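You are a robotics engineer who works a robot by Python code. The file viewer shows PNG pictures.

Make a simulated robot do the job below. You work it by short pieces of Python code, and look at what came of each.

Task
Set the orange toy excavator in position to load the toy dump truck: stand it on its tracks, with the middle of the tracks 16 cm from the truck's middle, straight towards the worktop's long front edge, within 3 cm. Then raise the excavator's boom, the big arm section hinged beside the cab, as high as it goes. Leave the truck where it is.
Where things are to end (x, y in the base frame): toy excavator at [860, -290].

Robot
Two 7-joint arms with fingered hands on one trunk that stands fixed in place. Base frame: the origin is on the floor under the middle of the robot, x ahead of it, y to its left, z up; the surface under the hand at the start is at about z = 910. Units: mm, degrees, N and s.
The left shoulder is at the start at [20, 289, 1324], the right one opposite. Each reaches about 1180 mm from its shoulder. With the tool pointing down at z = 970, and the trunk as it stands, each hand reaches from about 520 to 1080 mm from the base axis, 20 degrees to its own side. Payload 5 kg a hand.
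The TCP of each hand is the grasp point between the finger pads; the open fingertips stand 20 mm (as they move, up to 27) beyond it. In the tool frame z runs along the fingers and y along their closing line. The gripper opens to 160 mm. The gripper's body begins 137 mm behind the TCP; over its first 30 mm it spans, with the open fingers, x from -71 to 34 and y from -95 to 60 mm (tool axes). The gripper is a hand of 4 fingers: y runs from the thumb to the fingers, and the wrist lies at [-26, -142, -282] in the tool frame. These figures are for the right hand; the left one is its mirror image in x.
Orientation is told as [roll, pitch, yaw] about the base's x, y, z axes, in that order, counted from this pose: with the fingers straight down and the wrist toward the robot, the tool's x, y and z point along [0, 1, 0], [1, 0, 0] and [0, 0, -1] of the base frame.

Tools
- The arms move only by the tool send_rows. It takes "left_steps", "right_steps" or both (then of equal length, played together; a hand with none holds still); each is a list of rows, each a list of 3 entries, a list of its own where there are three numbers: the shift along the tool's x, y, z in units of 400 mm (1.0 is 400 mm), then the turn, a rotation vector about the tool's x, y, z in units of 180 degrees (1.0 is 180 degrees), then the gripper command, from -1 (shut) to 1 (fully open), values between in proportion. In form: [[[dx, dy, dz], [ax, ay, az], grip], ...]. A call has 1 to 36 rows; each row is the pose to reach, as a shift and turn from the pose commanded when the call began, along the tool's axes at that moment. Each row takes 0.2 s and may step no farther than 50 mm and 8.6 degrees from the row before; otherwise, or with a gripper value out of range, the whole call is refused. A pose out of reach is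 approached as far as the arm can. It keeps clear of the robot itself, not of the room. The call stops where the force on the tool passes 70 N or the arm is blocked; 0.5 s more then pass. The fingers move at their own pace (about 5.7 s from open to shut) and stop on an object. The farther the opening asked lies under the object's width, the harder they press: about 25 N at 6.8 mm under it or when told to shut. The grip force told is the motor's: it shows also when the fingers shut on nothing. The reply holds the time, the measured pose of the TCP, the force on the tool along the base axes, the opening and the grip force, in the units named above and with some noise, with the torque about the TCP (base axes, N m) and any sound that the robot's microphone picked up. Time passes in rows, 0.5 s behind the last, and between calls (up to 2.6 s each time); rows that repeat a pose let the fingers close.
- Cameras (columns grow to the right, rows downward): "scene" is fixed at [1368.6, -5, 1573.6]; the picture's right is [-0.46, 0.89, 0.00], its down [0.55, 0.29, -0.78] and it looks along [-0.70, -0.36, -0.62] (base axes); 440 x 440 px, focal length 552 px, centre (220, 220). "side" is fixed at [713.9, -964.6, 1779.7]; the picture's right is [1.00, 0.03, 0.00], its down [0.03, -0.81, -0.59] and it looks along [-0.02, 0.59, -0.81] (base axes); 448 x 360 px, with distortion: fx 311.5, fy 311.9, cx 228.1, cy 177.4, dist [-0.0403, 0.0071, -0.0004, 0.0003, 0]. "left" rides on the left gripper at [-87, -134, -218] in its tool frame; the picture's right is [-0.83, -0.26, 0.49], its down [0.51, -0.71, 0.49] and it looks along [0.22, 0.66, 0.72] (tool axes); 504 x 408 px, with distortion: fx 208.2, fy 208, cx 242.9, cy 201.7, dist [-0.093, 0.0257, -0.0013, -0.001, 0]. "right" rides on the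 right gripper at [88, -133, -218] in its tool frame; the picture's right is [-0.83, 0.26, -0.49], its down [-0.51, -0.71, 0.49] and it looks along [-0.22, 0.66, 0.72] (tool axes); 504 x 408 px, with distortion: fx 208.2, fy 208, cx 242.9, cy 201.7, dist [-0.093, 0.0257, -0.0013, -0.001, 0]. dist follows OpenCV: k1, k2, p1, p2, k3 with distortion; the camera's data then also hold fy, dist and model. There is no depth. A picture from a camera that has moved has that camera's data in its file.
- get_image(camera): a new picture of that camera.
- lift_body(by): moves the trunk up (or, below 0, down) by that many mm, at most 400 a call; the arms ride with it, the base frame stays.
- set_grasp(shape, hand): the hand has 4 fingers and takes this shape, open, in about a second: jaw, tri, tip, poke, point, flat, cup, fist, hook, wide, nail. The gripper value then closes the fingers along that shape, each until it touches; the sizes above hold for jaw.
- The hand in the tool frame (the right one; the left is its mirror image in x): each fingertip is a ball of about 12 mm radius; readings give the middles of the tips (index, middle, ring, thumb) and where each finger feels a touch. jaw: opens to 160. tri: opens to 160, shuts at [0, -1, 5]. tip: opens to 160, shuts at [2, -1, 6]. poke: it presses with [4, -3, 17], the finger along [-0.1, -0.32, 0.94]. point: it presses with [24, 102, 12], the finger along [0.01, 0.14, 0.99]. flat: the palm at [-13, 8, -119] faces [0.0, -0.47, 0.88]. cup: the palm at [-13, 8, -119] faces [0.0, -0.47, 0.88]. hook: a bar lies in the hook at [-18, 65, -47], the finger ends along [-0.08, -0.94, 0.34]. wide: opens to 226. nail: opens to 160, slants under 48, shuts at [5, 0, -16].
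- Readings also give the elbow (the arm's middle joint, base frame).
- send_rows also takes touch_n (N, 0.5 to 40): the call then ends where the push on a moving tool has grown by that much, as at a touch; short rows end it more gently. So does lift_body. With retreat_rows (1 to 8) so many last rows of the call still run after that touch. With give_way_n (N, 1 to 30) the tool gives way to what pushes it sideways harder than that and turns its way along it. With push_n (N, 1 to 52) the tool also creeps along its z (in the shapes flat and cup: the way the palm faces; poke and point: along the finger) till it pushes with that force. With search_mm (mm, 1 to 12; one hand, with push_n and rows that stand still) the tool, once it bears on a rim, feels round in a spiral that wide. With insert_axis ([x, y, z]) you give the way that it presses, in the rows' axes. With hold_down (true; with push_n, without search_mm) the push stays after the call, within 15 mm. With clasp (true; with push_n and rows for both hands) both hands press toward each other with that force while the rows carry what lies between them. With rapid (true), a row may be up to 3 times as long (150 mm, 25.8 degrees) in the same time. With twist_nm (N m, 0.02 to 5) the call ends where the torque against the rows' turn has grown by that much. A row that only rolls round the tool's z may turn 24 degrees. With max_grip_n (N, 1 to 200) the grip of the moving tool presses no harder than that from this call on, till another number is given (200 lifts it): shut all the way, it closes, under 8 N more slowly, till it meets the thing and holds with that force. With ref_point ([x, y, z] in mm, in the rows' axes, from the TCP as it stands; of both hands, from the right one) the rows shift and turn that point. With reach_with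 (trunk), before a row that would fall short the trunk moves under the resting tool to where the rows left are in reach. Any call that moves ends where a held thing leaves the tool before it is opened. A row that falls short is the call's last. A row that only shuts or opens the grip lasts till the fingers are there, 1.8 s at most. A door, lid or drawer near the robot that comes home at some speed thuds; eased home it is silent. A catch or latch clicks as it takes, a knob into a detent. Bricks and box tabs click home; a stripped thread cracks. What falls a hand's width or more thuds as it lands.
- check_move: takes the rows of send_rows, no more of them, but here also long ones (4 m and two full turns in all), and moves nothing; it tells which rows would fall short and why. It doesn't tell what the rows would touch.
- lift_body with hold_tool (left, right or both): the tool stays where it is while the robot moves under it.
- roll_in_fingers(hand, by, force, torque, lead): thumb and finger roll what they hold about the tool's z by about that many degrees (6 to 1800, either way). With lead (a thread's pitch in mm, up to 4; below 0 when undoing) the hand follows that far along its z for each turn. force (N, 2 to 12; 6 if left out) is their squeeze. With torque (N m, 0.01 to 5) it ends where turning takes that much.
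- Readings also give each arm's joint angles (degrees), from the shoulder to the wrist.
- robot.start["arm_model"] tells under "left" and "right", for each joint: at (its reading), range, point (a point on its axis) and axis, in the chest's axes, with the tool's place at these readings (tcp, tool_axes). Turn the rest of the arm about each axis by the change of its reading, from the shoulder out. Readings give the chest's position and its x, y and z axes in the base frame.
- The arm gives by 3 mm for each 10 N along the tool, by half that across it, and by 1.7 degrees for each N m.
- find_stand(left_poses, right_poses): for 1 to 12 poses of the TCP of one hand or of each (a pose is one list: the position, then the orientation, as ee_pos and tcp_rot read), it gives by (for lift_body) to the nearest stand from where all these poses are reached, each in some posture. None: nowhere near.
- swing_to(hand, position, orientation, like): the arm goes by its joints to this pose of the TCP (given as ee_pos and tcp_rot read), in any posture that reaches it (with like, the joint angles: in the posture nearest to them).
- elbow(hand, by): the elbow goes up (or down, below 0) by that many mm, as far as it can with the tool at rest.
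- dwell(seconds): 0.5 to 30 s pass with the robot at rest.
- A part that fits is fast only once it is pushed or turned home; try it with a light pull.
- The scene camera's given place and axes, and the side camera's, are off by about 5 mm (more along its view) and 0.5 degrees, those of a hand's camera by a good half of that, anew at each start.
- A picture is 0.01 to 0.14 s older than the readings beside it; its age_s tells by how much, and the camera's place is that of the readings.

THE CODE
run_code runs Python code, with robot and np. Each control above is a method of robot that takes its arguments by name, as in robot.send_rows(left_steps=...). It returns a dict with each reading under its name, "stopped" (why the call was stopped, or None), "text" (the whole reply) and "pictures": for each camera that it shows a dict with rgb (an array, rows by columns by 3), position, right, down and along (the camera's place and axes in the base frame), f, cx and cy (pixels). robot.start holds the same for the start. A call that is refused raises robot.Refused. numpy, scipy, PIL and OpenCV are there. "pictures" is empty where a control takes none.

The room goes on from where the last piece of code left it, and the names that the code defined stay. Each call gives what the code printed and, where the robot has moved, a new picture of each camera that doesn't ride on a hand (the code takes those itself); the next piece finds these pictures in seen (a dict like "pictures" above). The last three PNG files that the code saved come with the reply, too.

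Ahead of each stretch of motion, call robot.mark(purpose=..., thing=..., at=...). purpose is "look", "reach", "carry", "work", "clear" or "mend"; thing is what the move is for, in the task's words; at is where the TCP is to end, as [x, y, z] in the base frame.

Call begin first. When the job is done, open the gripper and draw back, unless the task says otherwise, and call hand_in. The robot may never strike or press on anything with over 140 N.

Request:
begin()

```text
The code runs in /workdir/runs/start0.
t: 0.0
left_ee_pos: [712.9, 3.9, 1191.8]
left_tcp_rot: [0.0, 0.0, 0.0]
left_contact_force: [0.4, 0.2, -0.7]
left_torque: [-0.04, -0.02, 0.01]
left_grip_width: 159.7
left_grasp_force: 0.1
left_shape: jaw
left_fingertips: [[-10.5, 91.3, 5.1], [19.6, 92.7, 6.2], [47.7, 93.6, 0.0], [-0.5, -92.6, 2.9]]
left_joint angles: [138.0, 10.1, 48.5, 98.1, 96.9, 49.6, -98.5]
left_elbow: [333.6, 339.9, 1640.5]
right_ee_pos: [513.7, -602.8, 1152.9]
right_tcp_rot: [0.1, 0.0, -0.1]
right_contact_force: [-0.5, 0.2, 0.3]
right_torque: [0.01, -0.04, -0.02]
right_grip_width: 159.6
right_grasp_force: 0.1
right_shape: jaw
right_fingertips: [[11.0, 91.2, 5.5], [-19.0, 92.3, 5.6], [-48.3, 92.7, 0.4], [0.3, -92.9, 2.5]]
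right_joint angles: [152.8, 2.8, -52.4, 119.5, -97.6, 45.1, 69.7]
right_elbow: [242.0, -337.1, 1712.8]
trunk travel left (down, up): [-326.0, 364.0]
chest position: [9.4, -4.1, 1323.5]
chest axes: [[1.0, 0.0002, -0.0069], [-0.0002, 1.0, 0.0025], [0.0069, -0.0025, 1.0]]
at 0 s; pictures: scene, side
```

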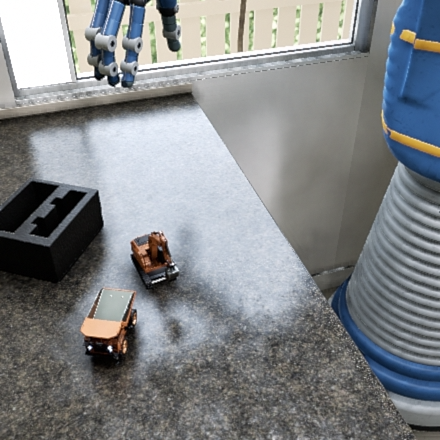

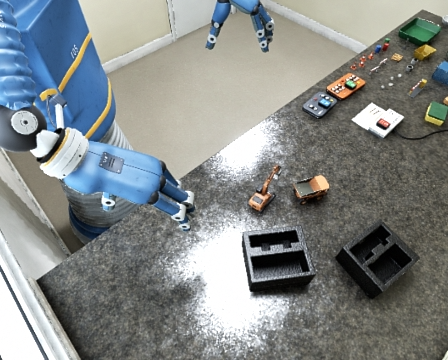

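```python
from PIL import Image
import cv2
print(robot.start.keys())
print(robot.start['arm_model'])
P={}
for c in ['scene','side','left','right']:
    r=robot.get_image(camera=c)
    P[c]=r['pictures'][c]
    print(c,{k:v for k,v in P[c].items() if k!='rgb'})
def crop(p,box,s,name):
    im=Image.fromarray(p['rgb'] if isinstance(p,dict) else p).crop(box)
    im=im.resize((im.width*s,im.height*s),Image.BICUBIC); im.save(name)
crop(P['scene'],(60,210,220,370),6,'a.png')
crop(P['side'],(235,145,345,225),9,'b.png')
Image.fromarray(np.hstack([P['left']['rgb'],P['right']['rgb']])).resize((2016,816),Image.BICUBIC).save('c.png')
```

```text
dict_keys(['stopped', 'text', 't', 'left_ee_pos', 'left_tcp_rot', 'left_contact_force', 'left_torque', 'left_grip_width', 'left_grasp_force', 'left_shape', 'left_fingertips', 'left_joint angles', 'left_elbow', 'right_ee_pos', 'right_tcp_rot', 'right_contact_force', 'right_torque', 'right_grip_width', 'right_grasp_force', 'right_shape', 'right_fingertips', 'right_joint angles', 'right_elbow', 'trunk travel left (down, up)', 'chest position', 'chest axes', 'pictures', 'arm_model'])
{'left': {'at': [137.95, 10.1, 48.47, 98.06, 96.92, 49.65, -98.48], 'range': [[-66.0, 170.0], [-23.0, 147.0], [-147.0, 147.0], [2.0, 144.0], [-164.0, 164.0], [-115.0, 115.0], [-172.0, 172.0]], 'point': [[10.9, 211.5, 0.5], [10.9, 292.3, 0.3], [98.7, 316.1, 98.9], [323.7, 346.0, 317.2], [413.1, 248.7, 282.6], [549.3, 36.6, 159.0], [582.9, 36.5, 115.5]], 'axis': [[0.0, -1.0, 0.0025], [-0.7472, 0.0017, 0.6646], [-0.6544, -0.1771, -0.7352], [0.4821, 0.6513, -0.586], [-0.4851, 0.7554, 0.4404], [0.7823, 0.1499, 0.6046], [-0.6118, 0.0031, 0.791]], 'slides': [False, False, False, False, False, False, False], 'tcp': [695.2, 9.1, -121.0], 'tool_axes': [[-0.0002, 1.0, -0.004],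 [0.9999, 0.0002, 0.0126], [0.0126, -0.004, -0.9999]]}, 'right': {'at': [152.78, 2.77, -52.39, 119.45, -97.63, 45.11, 69.67], 'range': [[-66.0, 170.0], [-23.0, 147.0], [-147.0, 147.0], [2.0, 144.0], [-164.0, 164.0], [-115.0, 115.0], [-172.0, 172.0]], 'point': [[10.9, -205.0, 1.5], [10.9, -285.8, 1.7], [71.4, -292.0, 121.3], [230.8, -333.9, 389.7], [284.7, -436.9, 318.0], [351.4, -624.1, 119.8], [385.0, -624.3, 76.3]], 'axis': [[0.0, -1.0, 0.0025], [0.8923, -0.0011, -0.4514], [0.4508, -0.0462, 0.8914], [0.7203, 0.6087, -0.3327], [0.2374, -0.667, -0.7063], [0.7416, -0.3451, 0.5752], [0.612, -0.0029, -0.7908]], 'slides': [False, False, False, False, False, False, False], 'tcp': [497.4, -598.7, -160.4], 'tool_axes': [[-0.0002, 1.0, -0.0038], [0.9999, 0.0002, 0.0128], [0.0128, -0.0038, -0.9999]]}}
scene {'position': array([1368.6,   -5. , 1573.6]), 'right': array([-0.4584,  0.8887,  0.    ]), 'down': array([ 0.5528,  0.2851, -0.783 ]), 'along': array([-0.6959, -0.3589, -0.622 ]), 'f': 552.3, 'cx': 220.0, 'cy': 220.0, 'age_s': 0.078}
side {'position': array([ 713.9, -964.6, 1779.7]), 'right': array([0.9995, 0.0324, 0.    ]), 'down': array([ 0.0262, -0.809 , -0.5872]), 'along': array([-0.019 ,  0.5869, -0.8094]), 'f': 311.5, 'cx': 228.1, 'cy': 177.4, 'fy': 311.9, 'dist': array([-0.0403,  0.0071, -0.0004,  0.0003,  0.    ]), 'model': 'radial', 'age_s': 0.107}
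left {'position': array([ 576.2,  -85. , 1408.6]), 'right': array([-0.2586, -0.8339, -0.4877]), 'down': array([-0.7103,  0.5062, -0.489 ]), 'along': array([ 0.6547,  0.2199, -0.7232]), 'f': 208.2, 'cx': 242.9, 'cy': 201.7, 'fy': 208.0, 'dist': array([-0.093 ,  0.0257, -0.0013, -0.001 ,  0.    ]), 'model': 'radial', 'age_s': 0.074}
right {'position': array([ 380.3, -517.5, 1368.4]), 'right': array([ 0.2595, -0.8338,  0.4873]), 'down': array([-0.7092, -0.507 , -0.4899]), 'along': array([ 0.6555, -0.2184, -0.7229]), 'f': 208.2, 'cx': 242.9, 'cy': 201.7, 'fy': 208.0, 'dist': array([-0.093 ,  0.0257, -0.0013, -0.001 ,  0.    ]), 'model': 'radial', 'age_s': 0.085}
at 0 s; pictures: a.png, b.png
```

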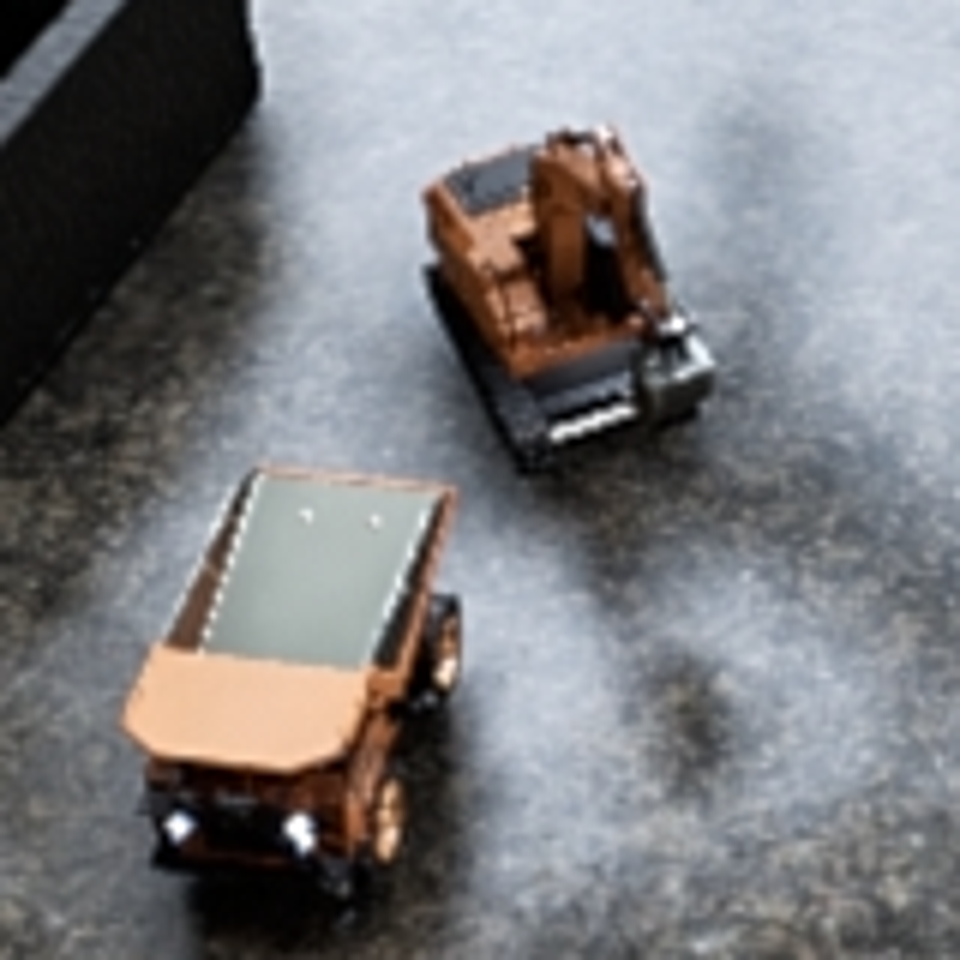

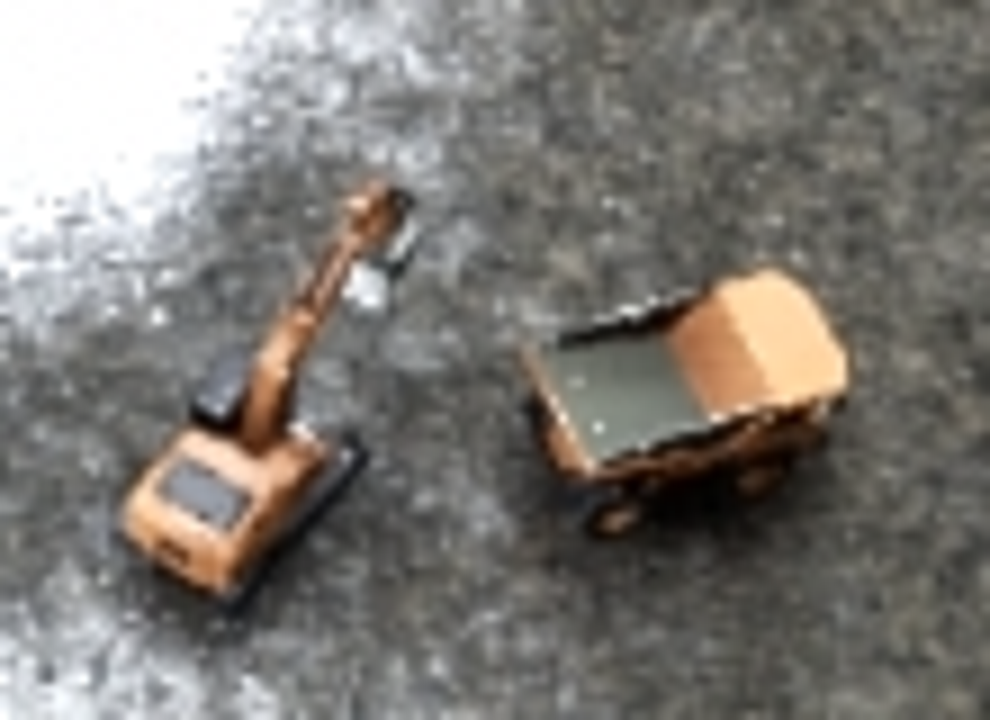

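View /workdir/runs/start0/c.png

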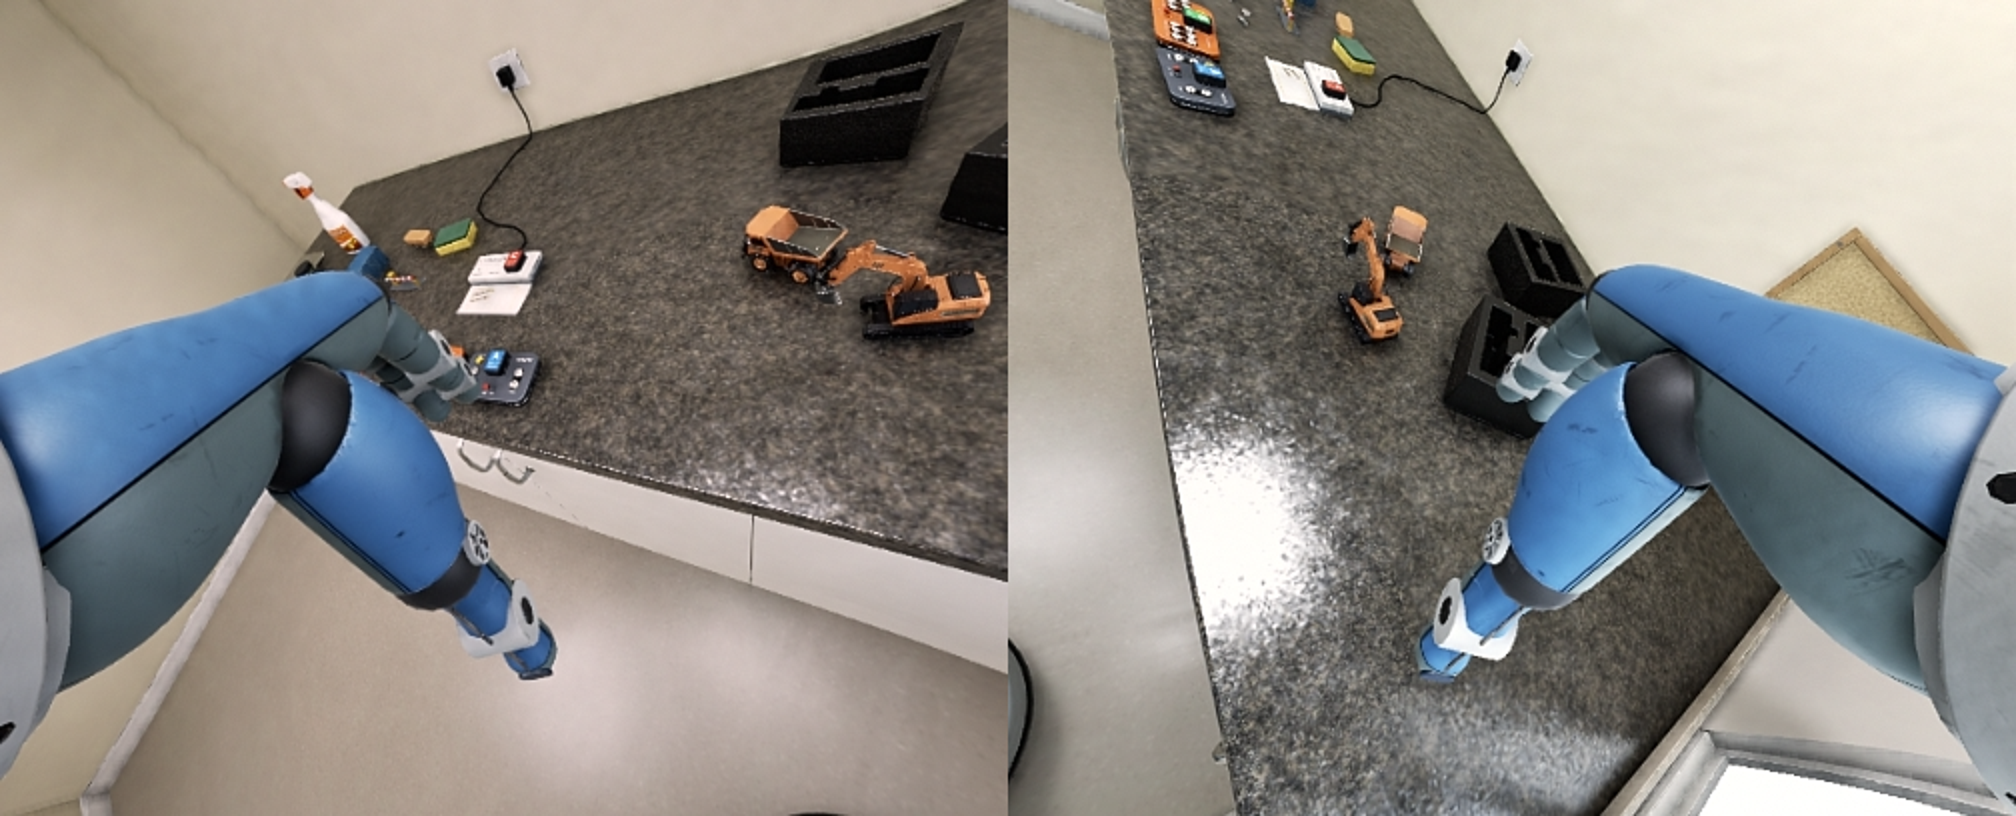

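```python
def K(p): return np.array([[p['f'],0,p['cx']],[0,p.get('fy',p['f']),p['cy']],[0,0,1.]])
def D(p): return np.array(p.get('dist',np.zeros(5)),float)
def Rc(p): return np.array([p['right'],p['down'],p['along']],float)
def proj(p,X):
    X=np.atleast_2d(np.array(X,float)); c=(X-p['position'])@Rc(p).T
    x=c[:,0]/c[:,2]; y=c[:,1]/c[:,2]; k1,k2,p1,p2,k3=D(p); r2=x*x+y*y
    f=1+k1*r2+k2*r2**2+k3*r2**3
    xd=x*f+2*p1*x*y+p2*(r2+2*x*x); yd=y*f+p1*(r2+2*y*y)+2*p2*x*y
    k=K(p); return np.c_[k[0,0]*xd+k[0,2],k[1,1]*yd+k[1,2]]
def ray(p,uv):
    n=cv2.undistortPointsIter(np.array([[uv]],float),K(p),D(p),None,None,(3,100,1e-9))[0,0]
    d=Rc(p).T@np.array([n[0],n[1],1]); return d/np.linalg.norm(d)
def onz(p,uv,z=910):
    d=ray(p,uv); o=np.array(p['position']); return o+d*(z-o[2])/d[2]
def tri(obs):
    A=np.zeros((3,3));b=np.zeros(3)
    for p,uv in obs:
        d=ray(p,uv);M=np.eye(3)-np.outer(d,d);A+=M;b+=M@p['position']
    X=np.linalg.solve(A,b)
    return X,[np.round(proj(p,X)[0]-uv,1) for p,uv in obs]
def ortho(p,x0,x1,y0,y1,z=910,s=1):
    xs=np.arange(x0,x1,1/s);ys=np.arange(y1,y0,-1/s)
    X,Y=np.meshgrid(xs,ys);pts=np.c_[X.ravel(),Y.ravel(),np.full(X.size,z)]
    uv=proj(p,pts).astype(np.float32)
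    im=cv2.remap(np.ascontiguousarray(p['rgb']),uv[:,0].reshape(X.shape),uv[:,1].reshape(X.shape),cv2.INTER_CUBIC)
    step=100 if s<2 else 50
    for x in range(int(np.ceil(x0/step))*step,x1,step):
        cv2.line(im,(int((x-x0)*s),0),(int((x-x0)*s),im.shape[0]),(0,255,0),1);cv2.putText(im,str(x),(int((x-x0)*s)+2,12),0,0.4,(255,0,0))
    for y in range(int(np.ceil(y0/step))*step,y1,step):
        cv2.line(im,(0,int((y1-y)*s)),(im.shape[1],int((y1-y)*s)),(0,255,0),1);cv2.putText(im,str(y),(2,int((y1-y)*s)-2),0,0.4,(255,0,0))
    return im
ims=[ortho(P[c],400,1400,-800,200,s=0.8) for c in P]
Image.fromarray(np.vstack([np.hstack(ims[:2]),np.hstack(ims[2:])])).save('a.png')
crop(P['left'],(360,90,504,185),8,'b.png')
crop(P['right'],(150,90,230,185),10,'c.png')
```

```text
at 0 s; pictures: a.png, b.png, c.png
```

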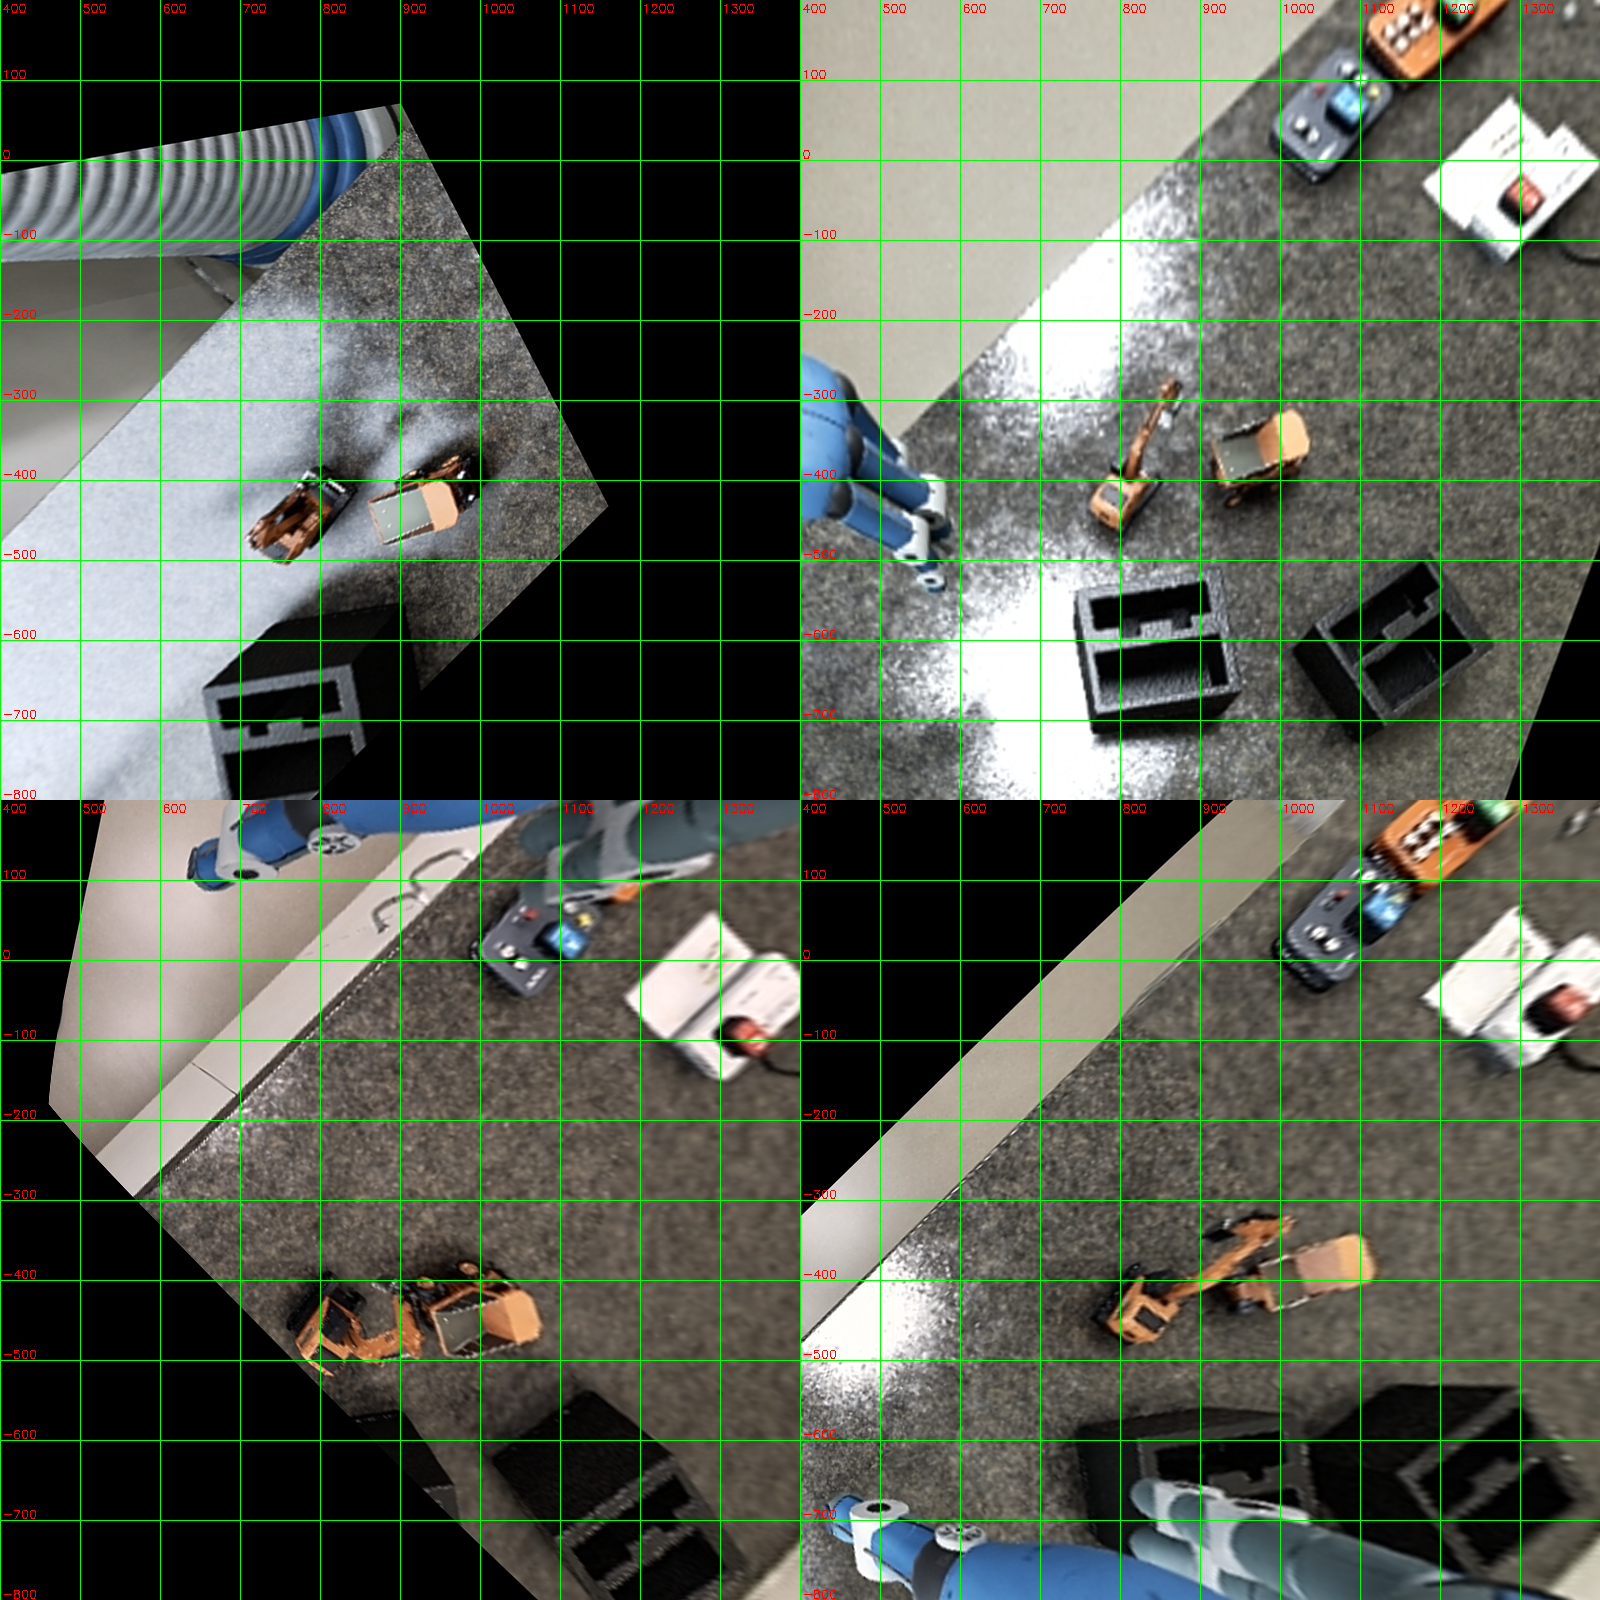

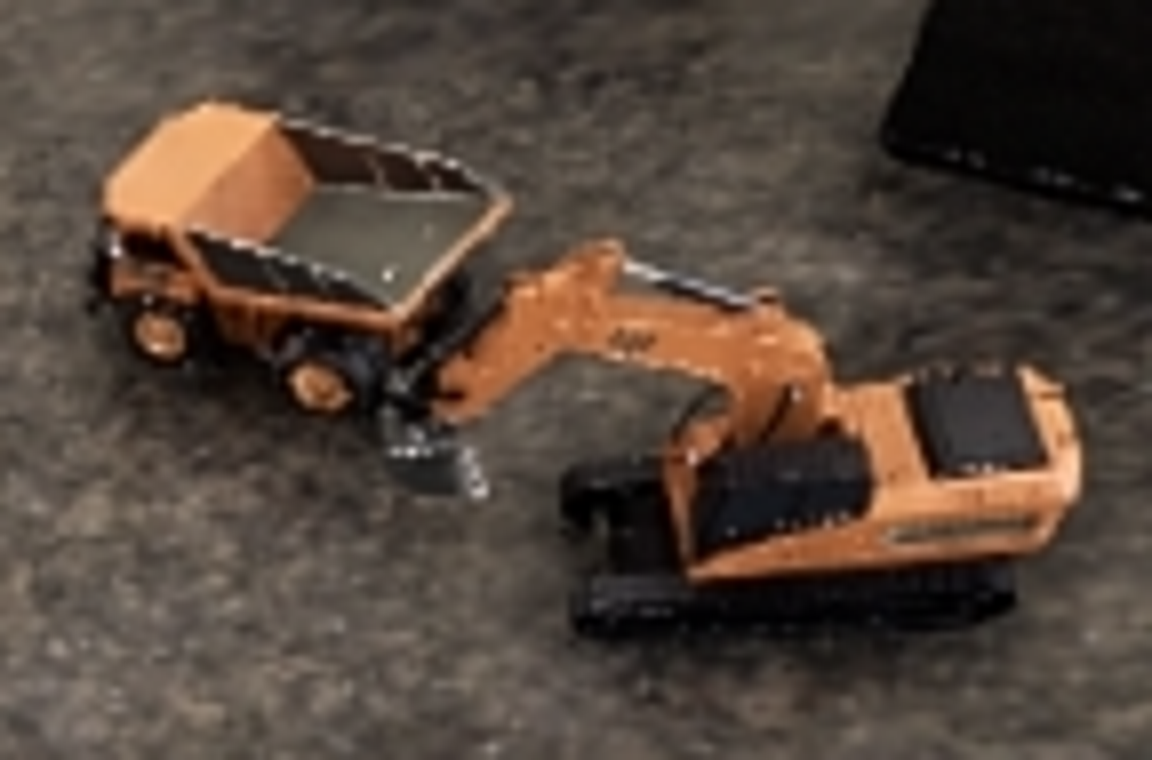

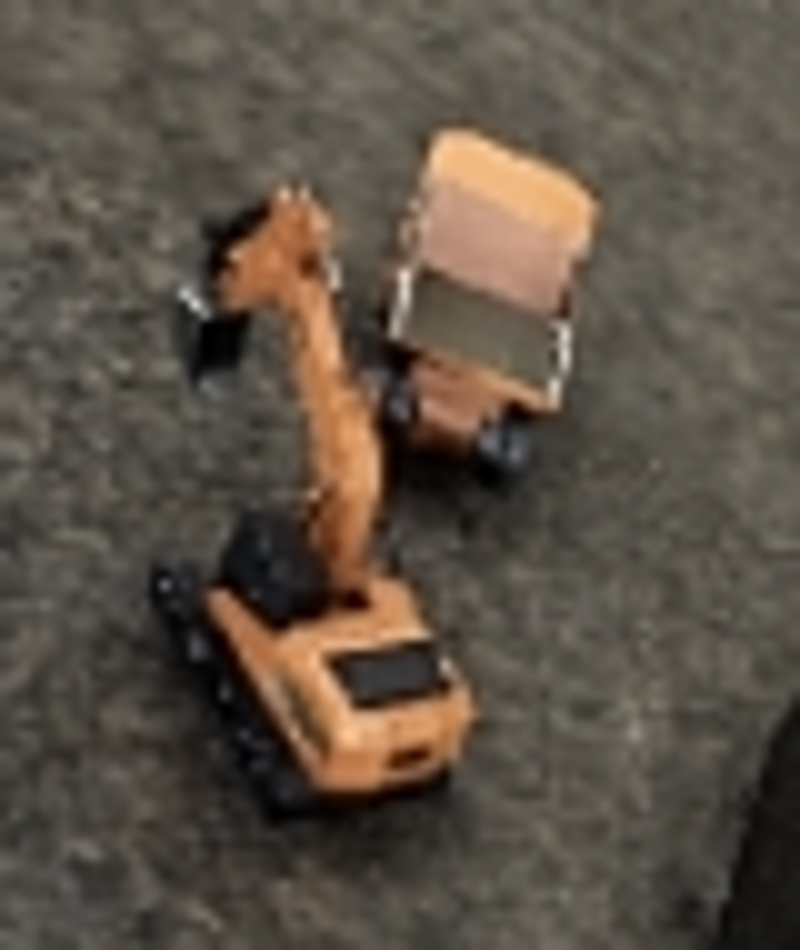

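```python
def avg(c,n=8):
    ps=[robot.get_image(camera=c)['pictures'][c] for i in range(n)]
    p=dict(ps[-1]); p['rgb']=np.mean([q['rgb'].astype(float) for q in ps],0).round().astype(np.uint8)
    for k in ['position','right','down','along']: p[k]=np.mean([q[k] for q in ps],0)
    return p
A={c:avg(c) for c in P}
def zoom(p,box,s,gamma=0.7,pts=None,lines=None,grid=10):
    a=(255*(p['rgb']/255.)**gamma).astype(np.uint8)
    im=Image.fromarray(a).crop(box); im=np.array(im.resize((im.width*s,im.height*s),Image.LANCZOS))
    f=lambda uv:(int(round((uv[0]-box[0]+.5)*s)),int(round((uv[1]-box[1]+.5)*s)))
    if grid:
        for x in range((box[0]//grid+1)*grid,box[2],grid):
            cv2.putText(im,str(x),(f((x,0))[0]-12,12),0,0.4,(255,255,0))
            for y in range((box[1]//grid+1)*grid,box[3],grid):
                cv2.circle(im,f((x,y)),1,(0,255,0),-1)
        for y in range((box[1]//grid+1)*grid,box[3],grid): cv2.putText(im,str(y),(0,f((0,y))[1]+4),0,0.4,(255,255,0))
    if pts is not None:
        for i,uv in enumerate(proj(p,pts)):
            cv2.circle(im,f(uv),3,(255,0,255),-1); cv2.putText(im,str(i),f(uv),0,0.5,(0,255,255))
    if lines is not None:
        for L in lines:
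            uv=proj(p,L)
            for a_,b_ in zip(uv[:-1],uv[1:]): cv2.line(im,f(a_),f(b_),(0,255,255),1,cv2.LINE_AA)
    return im
def save(im,n): Image.fromarray(im).save(n)
save(zoom(A['left'],(400,110,504,180),13),'a.png')
save(np.hstack([zoom(A['right'],(160,100,215,180),12),zoom(A['side'],(240,150,295,230),12)]),'b.png')
save(zoom(A['scene'],(120,220,190,300),12),'c.png')
print(robot.get_image(camera='side')['t'])
```

```text
Traceback (most recent call last):
  File "code3", line 30, in <module>
    print(robot.get_image(camera='side')['t'])
          ~~~~~~~~~~~~~~~~~~~~~~~~~~~~~~^^^^^
KeyError: 't'
at 0 s; pictures: a.png, b.png, c.png
```

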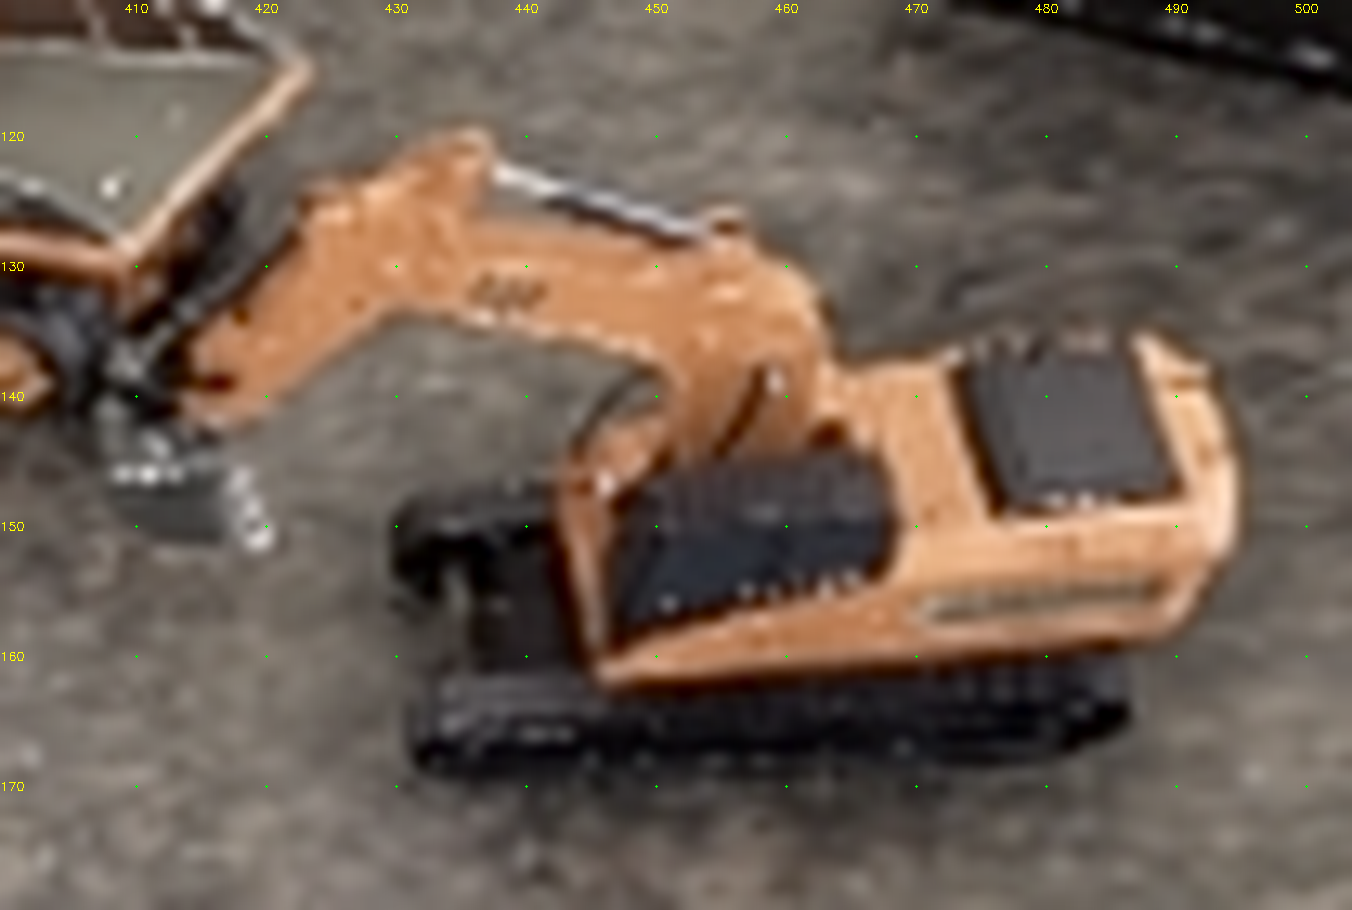

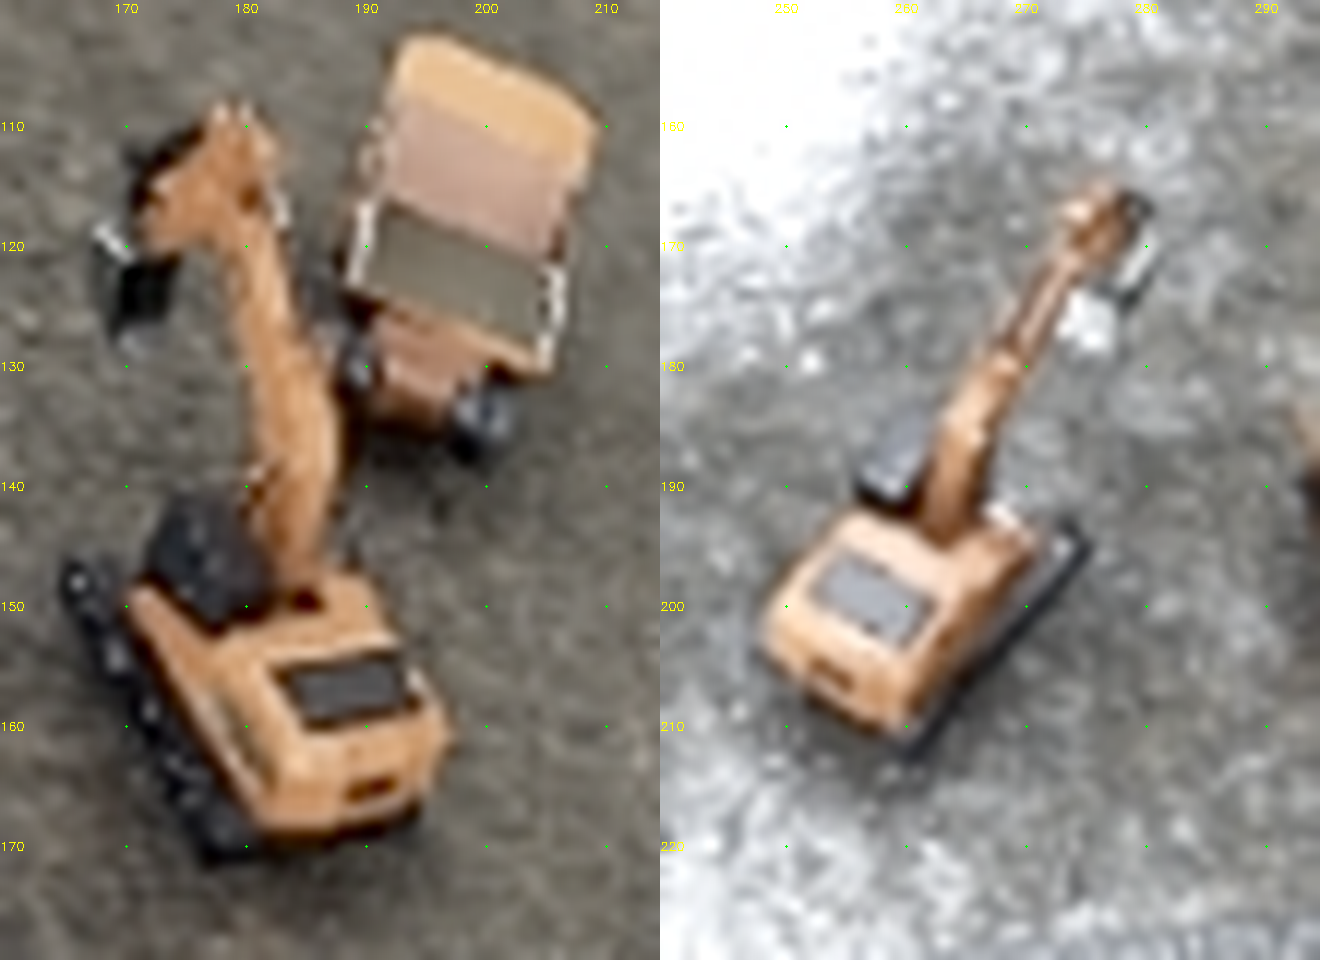

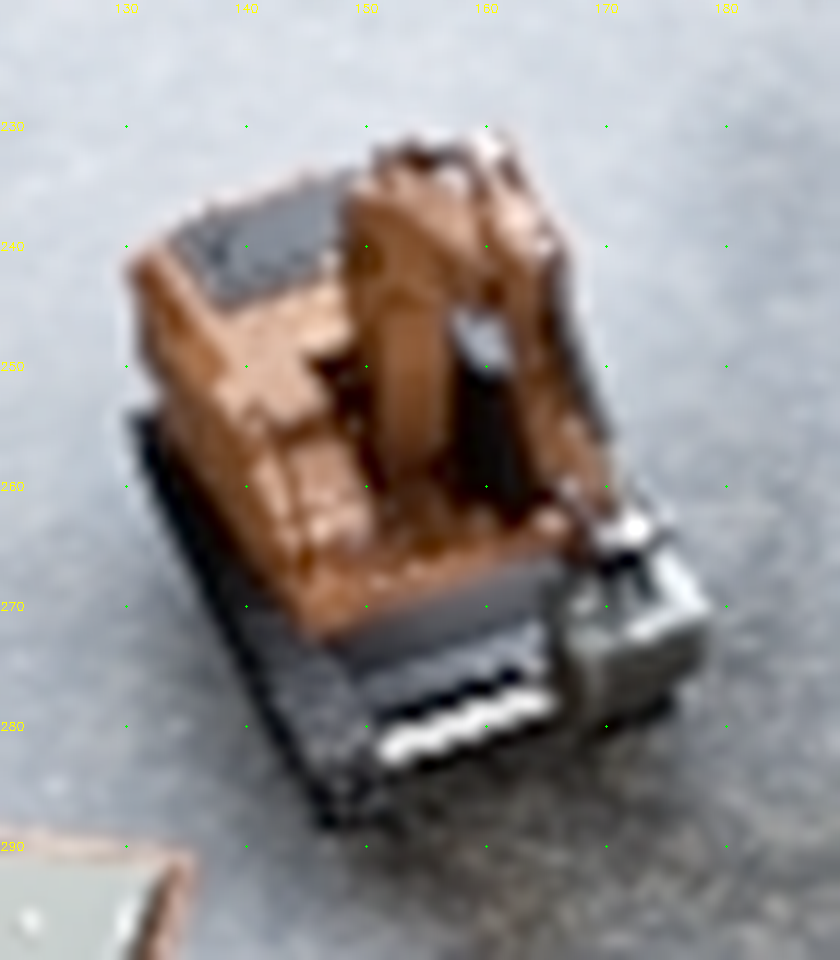

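```python
from scipy.optimize import least_squares
from scipy.spatial.transform import Rotation as Rot
L=lambda x,y:('left',(400+x/13-.5,110+y/13-.5))
R_=lambda x,y:('right',(160+x/12-.5,100+y/12-.5))
S=lambda x,y:('side',(240+(x-660)/12-.5,150+y/12-.5))
C=lambda x,y:('scene',(120+x/12-.5,220+y/12-.5))
obs={
'covFR':[L(965,355),R_(395,650),S(935,600),C(225,305)],
'covRR':[L(1130,345),R_(420,705),S(905,642),C(165,240)],
'covRL':[L(1180,495),R_(310,728),S(810,598)],
'covFL':[L(1000,510),R_(280,668),S(840,555)],
'sticktop':[L(470,140),R_(232,112),S(1078,210),C(488,145)],
'houseFL':[L(600,680),R_(130,598)],
'houseFR':[C(310,635),S(1035,548),L(560,490)],
'teeth':[L(248,510),R_(140,330),S(1085,335)],
'trRL':[L(125,250),R_(345,285),C(190,858),('side',(292.5,183.2))],
'trRR':[L(305,68),R_(548,372),('scene',(102.5,287.5)),('side',(299.5,196.7))],
'cylbase':[L(725,222),S(1005,362),C(410,155)],
'trackFL':[L(410,745),R_(65,580)],
'trackRL':[L(1130,715),R_(205,860)],
'trackFR':[C(325,815),S(1088,545)],
'trackRR':[C(130,415),S(905,760)],
'houseRLbot':[L(1170,635),R_(268,825)],
'bucketpin':[L(200,405),R_(150,230),C(595,515)],
}
for k,o in obs.items():
    X,e=tri([(A[c],uv) for c,uv in o]); print(k,X.round(1),e)
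def adj(p,d):
    q=dict(p); Rr=Rot.from_rotvec(np.radians(d[3:6])).as_matrix()
    q['position']=p['position']+d[:3]
    for k in ['right','down','along']: q[k]=Rr@p[k]
    return q
cams=list(A); names=list(obs)
def res(v):
    r=[];Q={c:adj(A[c],v[6*i:6*i+6]) for i,c in enumerate(cams)}
    for i,c in enumerate(cams):
        s=1 if c in('scene','side') else .55
        r+=list(v[6*i:6*i+3]/(4*s))+list(v[6*i+3:6*i+6]/(.35*s))
    for j,k in enumerate(names):
        X=v[24+3*j:27+3*j]
        for c,uv in obs[k]: r+=list((proj(Q[c],X)[0]-uv)/0.7)
    return np.array(r)
v0=np.r_[np.zeros(24),np.concatenate([tri([(A[c],uv) for c,uv in obs[k]])[0] for k in names])]
s=least_squares(res,v0,loss='soft_l1'); print(s.x[:24].reshape(4,6).round(2))
CAL={c:s.x[6*i:6*i+6] for i,c in enumerate(cams)}
Q={c:adj(A[c],CAL[c]) for c in cams}
PT={k:s.x[24+3*j:27+3*j] for j,k in enumerate(names)}
for k in PT: print(k,PT[k].round(1),[np.round(proj(Q[c],PT[k])[0]-uv,1) for c,uv in obs[k]])
```

```text
covFR [ 803.1 -455.8  961.3] [array([-2.2,  1. ]), array([-1.3, -0.6]), array([-0. ,  1.1]), array([-1.7, -2.3])]
covRR [ 793.9 -469.2  960.8] [array([-3.4,  0.4]), array([-0.6, -0.5]), array([-0.4,  1.3]), array([-0.1, -2.1])]
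covRL [ 768.7 -454.4  961.9] [array([-1.4, -0.8]), array([-0.3, -0.2]), array([-0.8,  0.4])]
covFL [ 778.4 -441.   962.1] [array([-0.1, -0.7]), array([-0.6, -0.2]), array([-0.2,  0.4])]
sticktop [ 832.9 -383.4 1039.2] [array([-3.7,  1.5]), array([1.7, 1.3]), array([-0.5, -0.3]), array([ 0.3, -2.1])]
houseFL [ 796.1 -402.   937.4] [array([-0. , -0.4]), array([-0.3,  0.2])]
houseFR [ 832.3 -421.9  936. ] [array([-0.2, -2. ]), array([-0.3,  0.8]), array([-2.6,  0.5])]
teeth [ 842.9 -371.6  966.9] [array([-1.3, -0.9]), array([0. , 0.2]), array([-0.9,  0.3])]
trRL [ 899.8 -394.9  966.4] [array([-1.7,  0.9]), array([-0.6, -0.6]), array([-1.5, -2.2]), array([-0.2,  1. ])]
trRR [ 916.4 -444.9  965.1] [array([-1.6,  0.5]), array([-1. , -0.7]), array([-1.7, -1.9]), array([-0.5,  1.2])]
cylbase [ 815.2 -413.3 1012.4] [array([-3.3,  1.4]), array([-0.8,  0.1]), array([-2.1, -1.7])]
trackFL [ 809.1 -383.8  919.9] [array([0.1, 0.4]), array([ 0.2, -0.2])]
trackRL [ 753.  -449.2  925.3] [array([0.1, 0.4]), array([ 0.2, -0.2])]
trackFR [ 850.9 -407.6  919.9] [array([ 0.4, -0.2]), array([0.2, 0.1])]
trackRR [ 798.1 -476.9  922.3] [array([-0.1,  0.1]), array([-0., -0.])]
houseRLbot [ 759.2 -456.4  936.2] [array([-0.1, -0.7]), array([-0.4,  0.3])]
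bucketpin [ 846.1 -364.8  990.8] [array([-0.4,  0.5]), array([-0.2, -0.1]), array([-0.9, -0.5])]
[[-0.42 -0.79  2.52 -0.2   0.23  0.02]
 [-1.27 -0.68  0.31 -0.1   0.12  0.05]
 [ 0.42  0.08 -0.27 -0.01  0.01  0.03]
 [ 0.08  0.36 -0.48  0.05  0.    0.03]]
covFR [ 800.6 -456.6  963.9] [array([0.2, 0.4]), array([-0.8, -0.5]), array([0.4, 0.2]), array([-0.4, -0.1])]
covRR [ 791.3 -471.   963.1] [array([-0.1, -0.3]), array([ 0.2, -0. ]), array([-0.1,  0.7]), array([0.7, 0. ])]
covRL [ 767.2 -454.6  961.6] [array([-0.1, -0.3]), array([-0.1,  0.3]), array([-0.1, -0.1])]
covFL [ 777.9 -440.8  961. ] [array([ 0.2, -0.1]), array([-0.5,  0.3]), array([ 0.7, -0.1])]
sticktop [ 830.5 -386.6 1041.5] [array([-0.5,  0.1]), array([3.1, 1.7]), array([-0. , -0.6]), array([ 0.2, -0.3])]
houseFL [ 796.  -401.2  937.5] [array([-0. , -0.2]), array([-0.2,  0.1])]
houseFR [ 829.7 -424.4  938.3] [array([ 0.2, -0.1]), array([0.1, 0.4]), array([-0.1, -0.2])]
teeth [ 840.8 -371.8  966.8] [array([-0.3, -0.4]), array([0.1, 0.7]), array([-0.4, -0.3])]
trRL [ 896.9 -396.1  968.6] [array([0. , 0.5]), array([-0.2, -0.4]), array([-0.2, -0.2]), array([0.2, 0.2])]
trRR [ 913.4 -445.8  967.5] [array([ 0.2, -0. ]), array([-0.5, -0.6]), array([-0.1,  0.1]), array([-0.1,  0.3])]
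cylbase [ 812.1 -414.9 1015.5] [array([-0.2,  0.4]), array([-0.6, -0.7]), array([-1.1, -0.1])]
trackFL [ 809.2 -383.2  920.3] [array([0.1, 0.4]), array([ 0.4, -0.3])]
trackRL [ 753.3 -448.6  925.7] [array([0.1, 0.4]), array([ 0.5, -0.3])]
trackFR [ 846.5 -412.6  923.5] [array([ 0.1, -0.1]), array([0.2, 0.2])]
trackRR [ 793.6 -481.6  926.9] [array([-0.1,  0.1]), array([-0.2, -0.2])]
houseRLbot [ 759.1 -455.6  936.2] [array([-0. , -0.4]), array([-0.4,  0.3])]
bucketpin [ 843.1 -365.6  994.8] [array([ 1.5, -0.3]), array([ 0.2, -0.5]), array([0.5, 0.8])]
at 0 s; pictures: none, as the robot has not moved
```

```python
O0=np.array([800.6,-431.5,0]); h0=np.radians(56)
def frame(h): return np.array([np.cos(h),np.sin(h),0]),np.array([-np.sin(h),np.cos(h),0])
U0,V0=frame(h0); Z=np.array([0,0,1.])
for k in PT: d=PT[k]-O0; print(k,round(d@U0,1),round(d@V0,1),round(d[2],1))
def plane(p,O,a,b,ar,br,s=6,g=10,gamma=0.7):
    xs=np.arange(ar[0],ar[1],1/s);ys=np.arange(br[1],br[0],-1/s)
    X,Y=np.meshgrid(xs,ys);pts=O+X.reshape(-1,1)*a+Y.reshape(-1,1)*b
    uv=proj(p,pts).astype(np.float32)
    src=(255*(p['rgb']/255.)**gamma).astype(np.uint8)
    im=cv2.remap(src,uv[:,0].reshape(X.shape),uv[:,1].reshape(X.shape),cv2.INTER_CUBIC)
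    for x in range(int(np.ceil(ar[0]/g))*g,ar[1],g):
        cv2.putText(im,str(x),(int((x-ar[0])*s)-8,12),0,0.4,(255,255,0))
        for y in range(int(np.ceil(br[0]/g))*g,br[1],g): cv2.circle(im,(int((x-ar[0])*s),int((br[1]-y)*s)),1,(0,255,0),-1)
    for y in range(int(np.ceil(br[0]/g))*g,br[1],g): cv2.putText(im,str(y),(0,int((br[1]-y)*s)+4),0,0.4,(255,255,0))
    return im
save(plane(Q['left'],O0+5*V0,U0,Z,(-60,130),(890,1070)),'a.png')
save(np.hstack([plane(Q[c],np.array([0,0,z]),np.array([1,0,0]),np.array([0,1,0]),(860,1060),(-500,-320),s=3,g=20) for c,z in [('side',970),('scene',970),('left',925)]]),'b.png')
save(np.hstack([plane(Q[c],O0+Z*958,U0,V0,(-70,70),(-60,60),s=4,g=10) for c in ['side','scene','right']]),'c.png')
for c,pp in [('scene',[(193,97),(300,262),(412,439)]),('side',[(180,178),(420,10),(40,277)])]:
    e=np.array([onz(Q[c],uv,912) for uv in pp]);print(c,e.round())
```

```text
covFR -20.8 -14.1 963.9
covRR -37.9 -14.4 963.1
covRL -37.8 14.8 961.6
covFL -20.4 13.6 961.0
sticktop 53.9 0.3 1041.5
houseFL 22.5 20.8 937.5
houseFR 22.2 -20.1 938.3
teeth 72.0 0.1 966.8
trRL 83.2 -60.1 968.6
trRR 51.2 -101.5 967.5
cylbase 20.2 -0.3 1015.5
trackFL 44.8 19.9 920.3
trackRL -40.6 29.7 925.7
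trackFR 41.4 -27.5 923.5
trackRR -45.5 -22.2 926.9
houseRLbot -43.2 20.9 936.2
bucketpin 78.4 1.6 994.8
scene [[ 171. -707.  912.]
 [ 660. -213.  912.]
 [ 911.   37.  912.]]
side [[ 525. -346.  912.]
 [1768.  899.  912.]
 [ 167. -704.  912.]]
at 0 s; pictures: a.png, b.png, c.png
```

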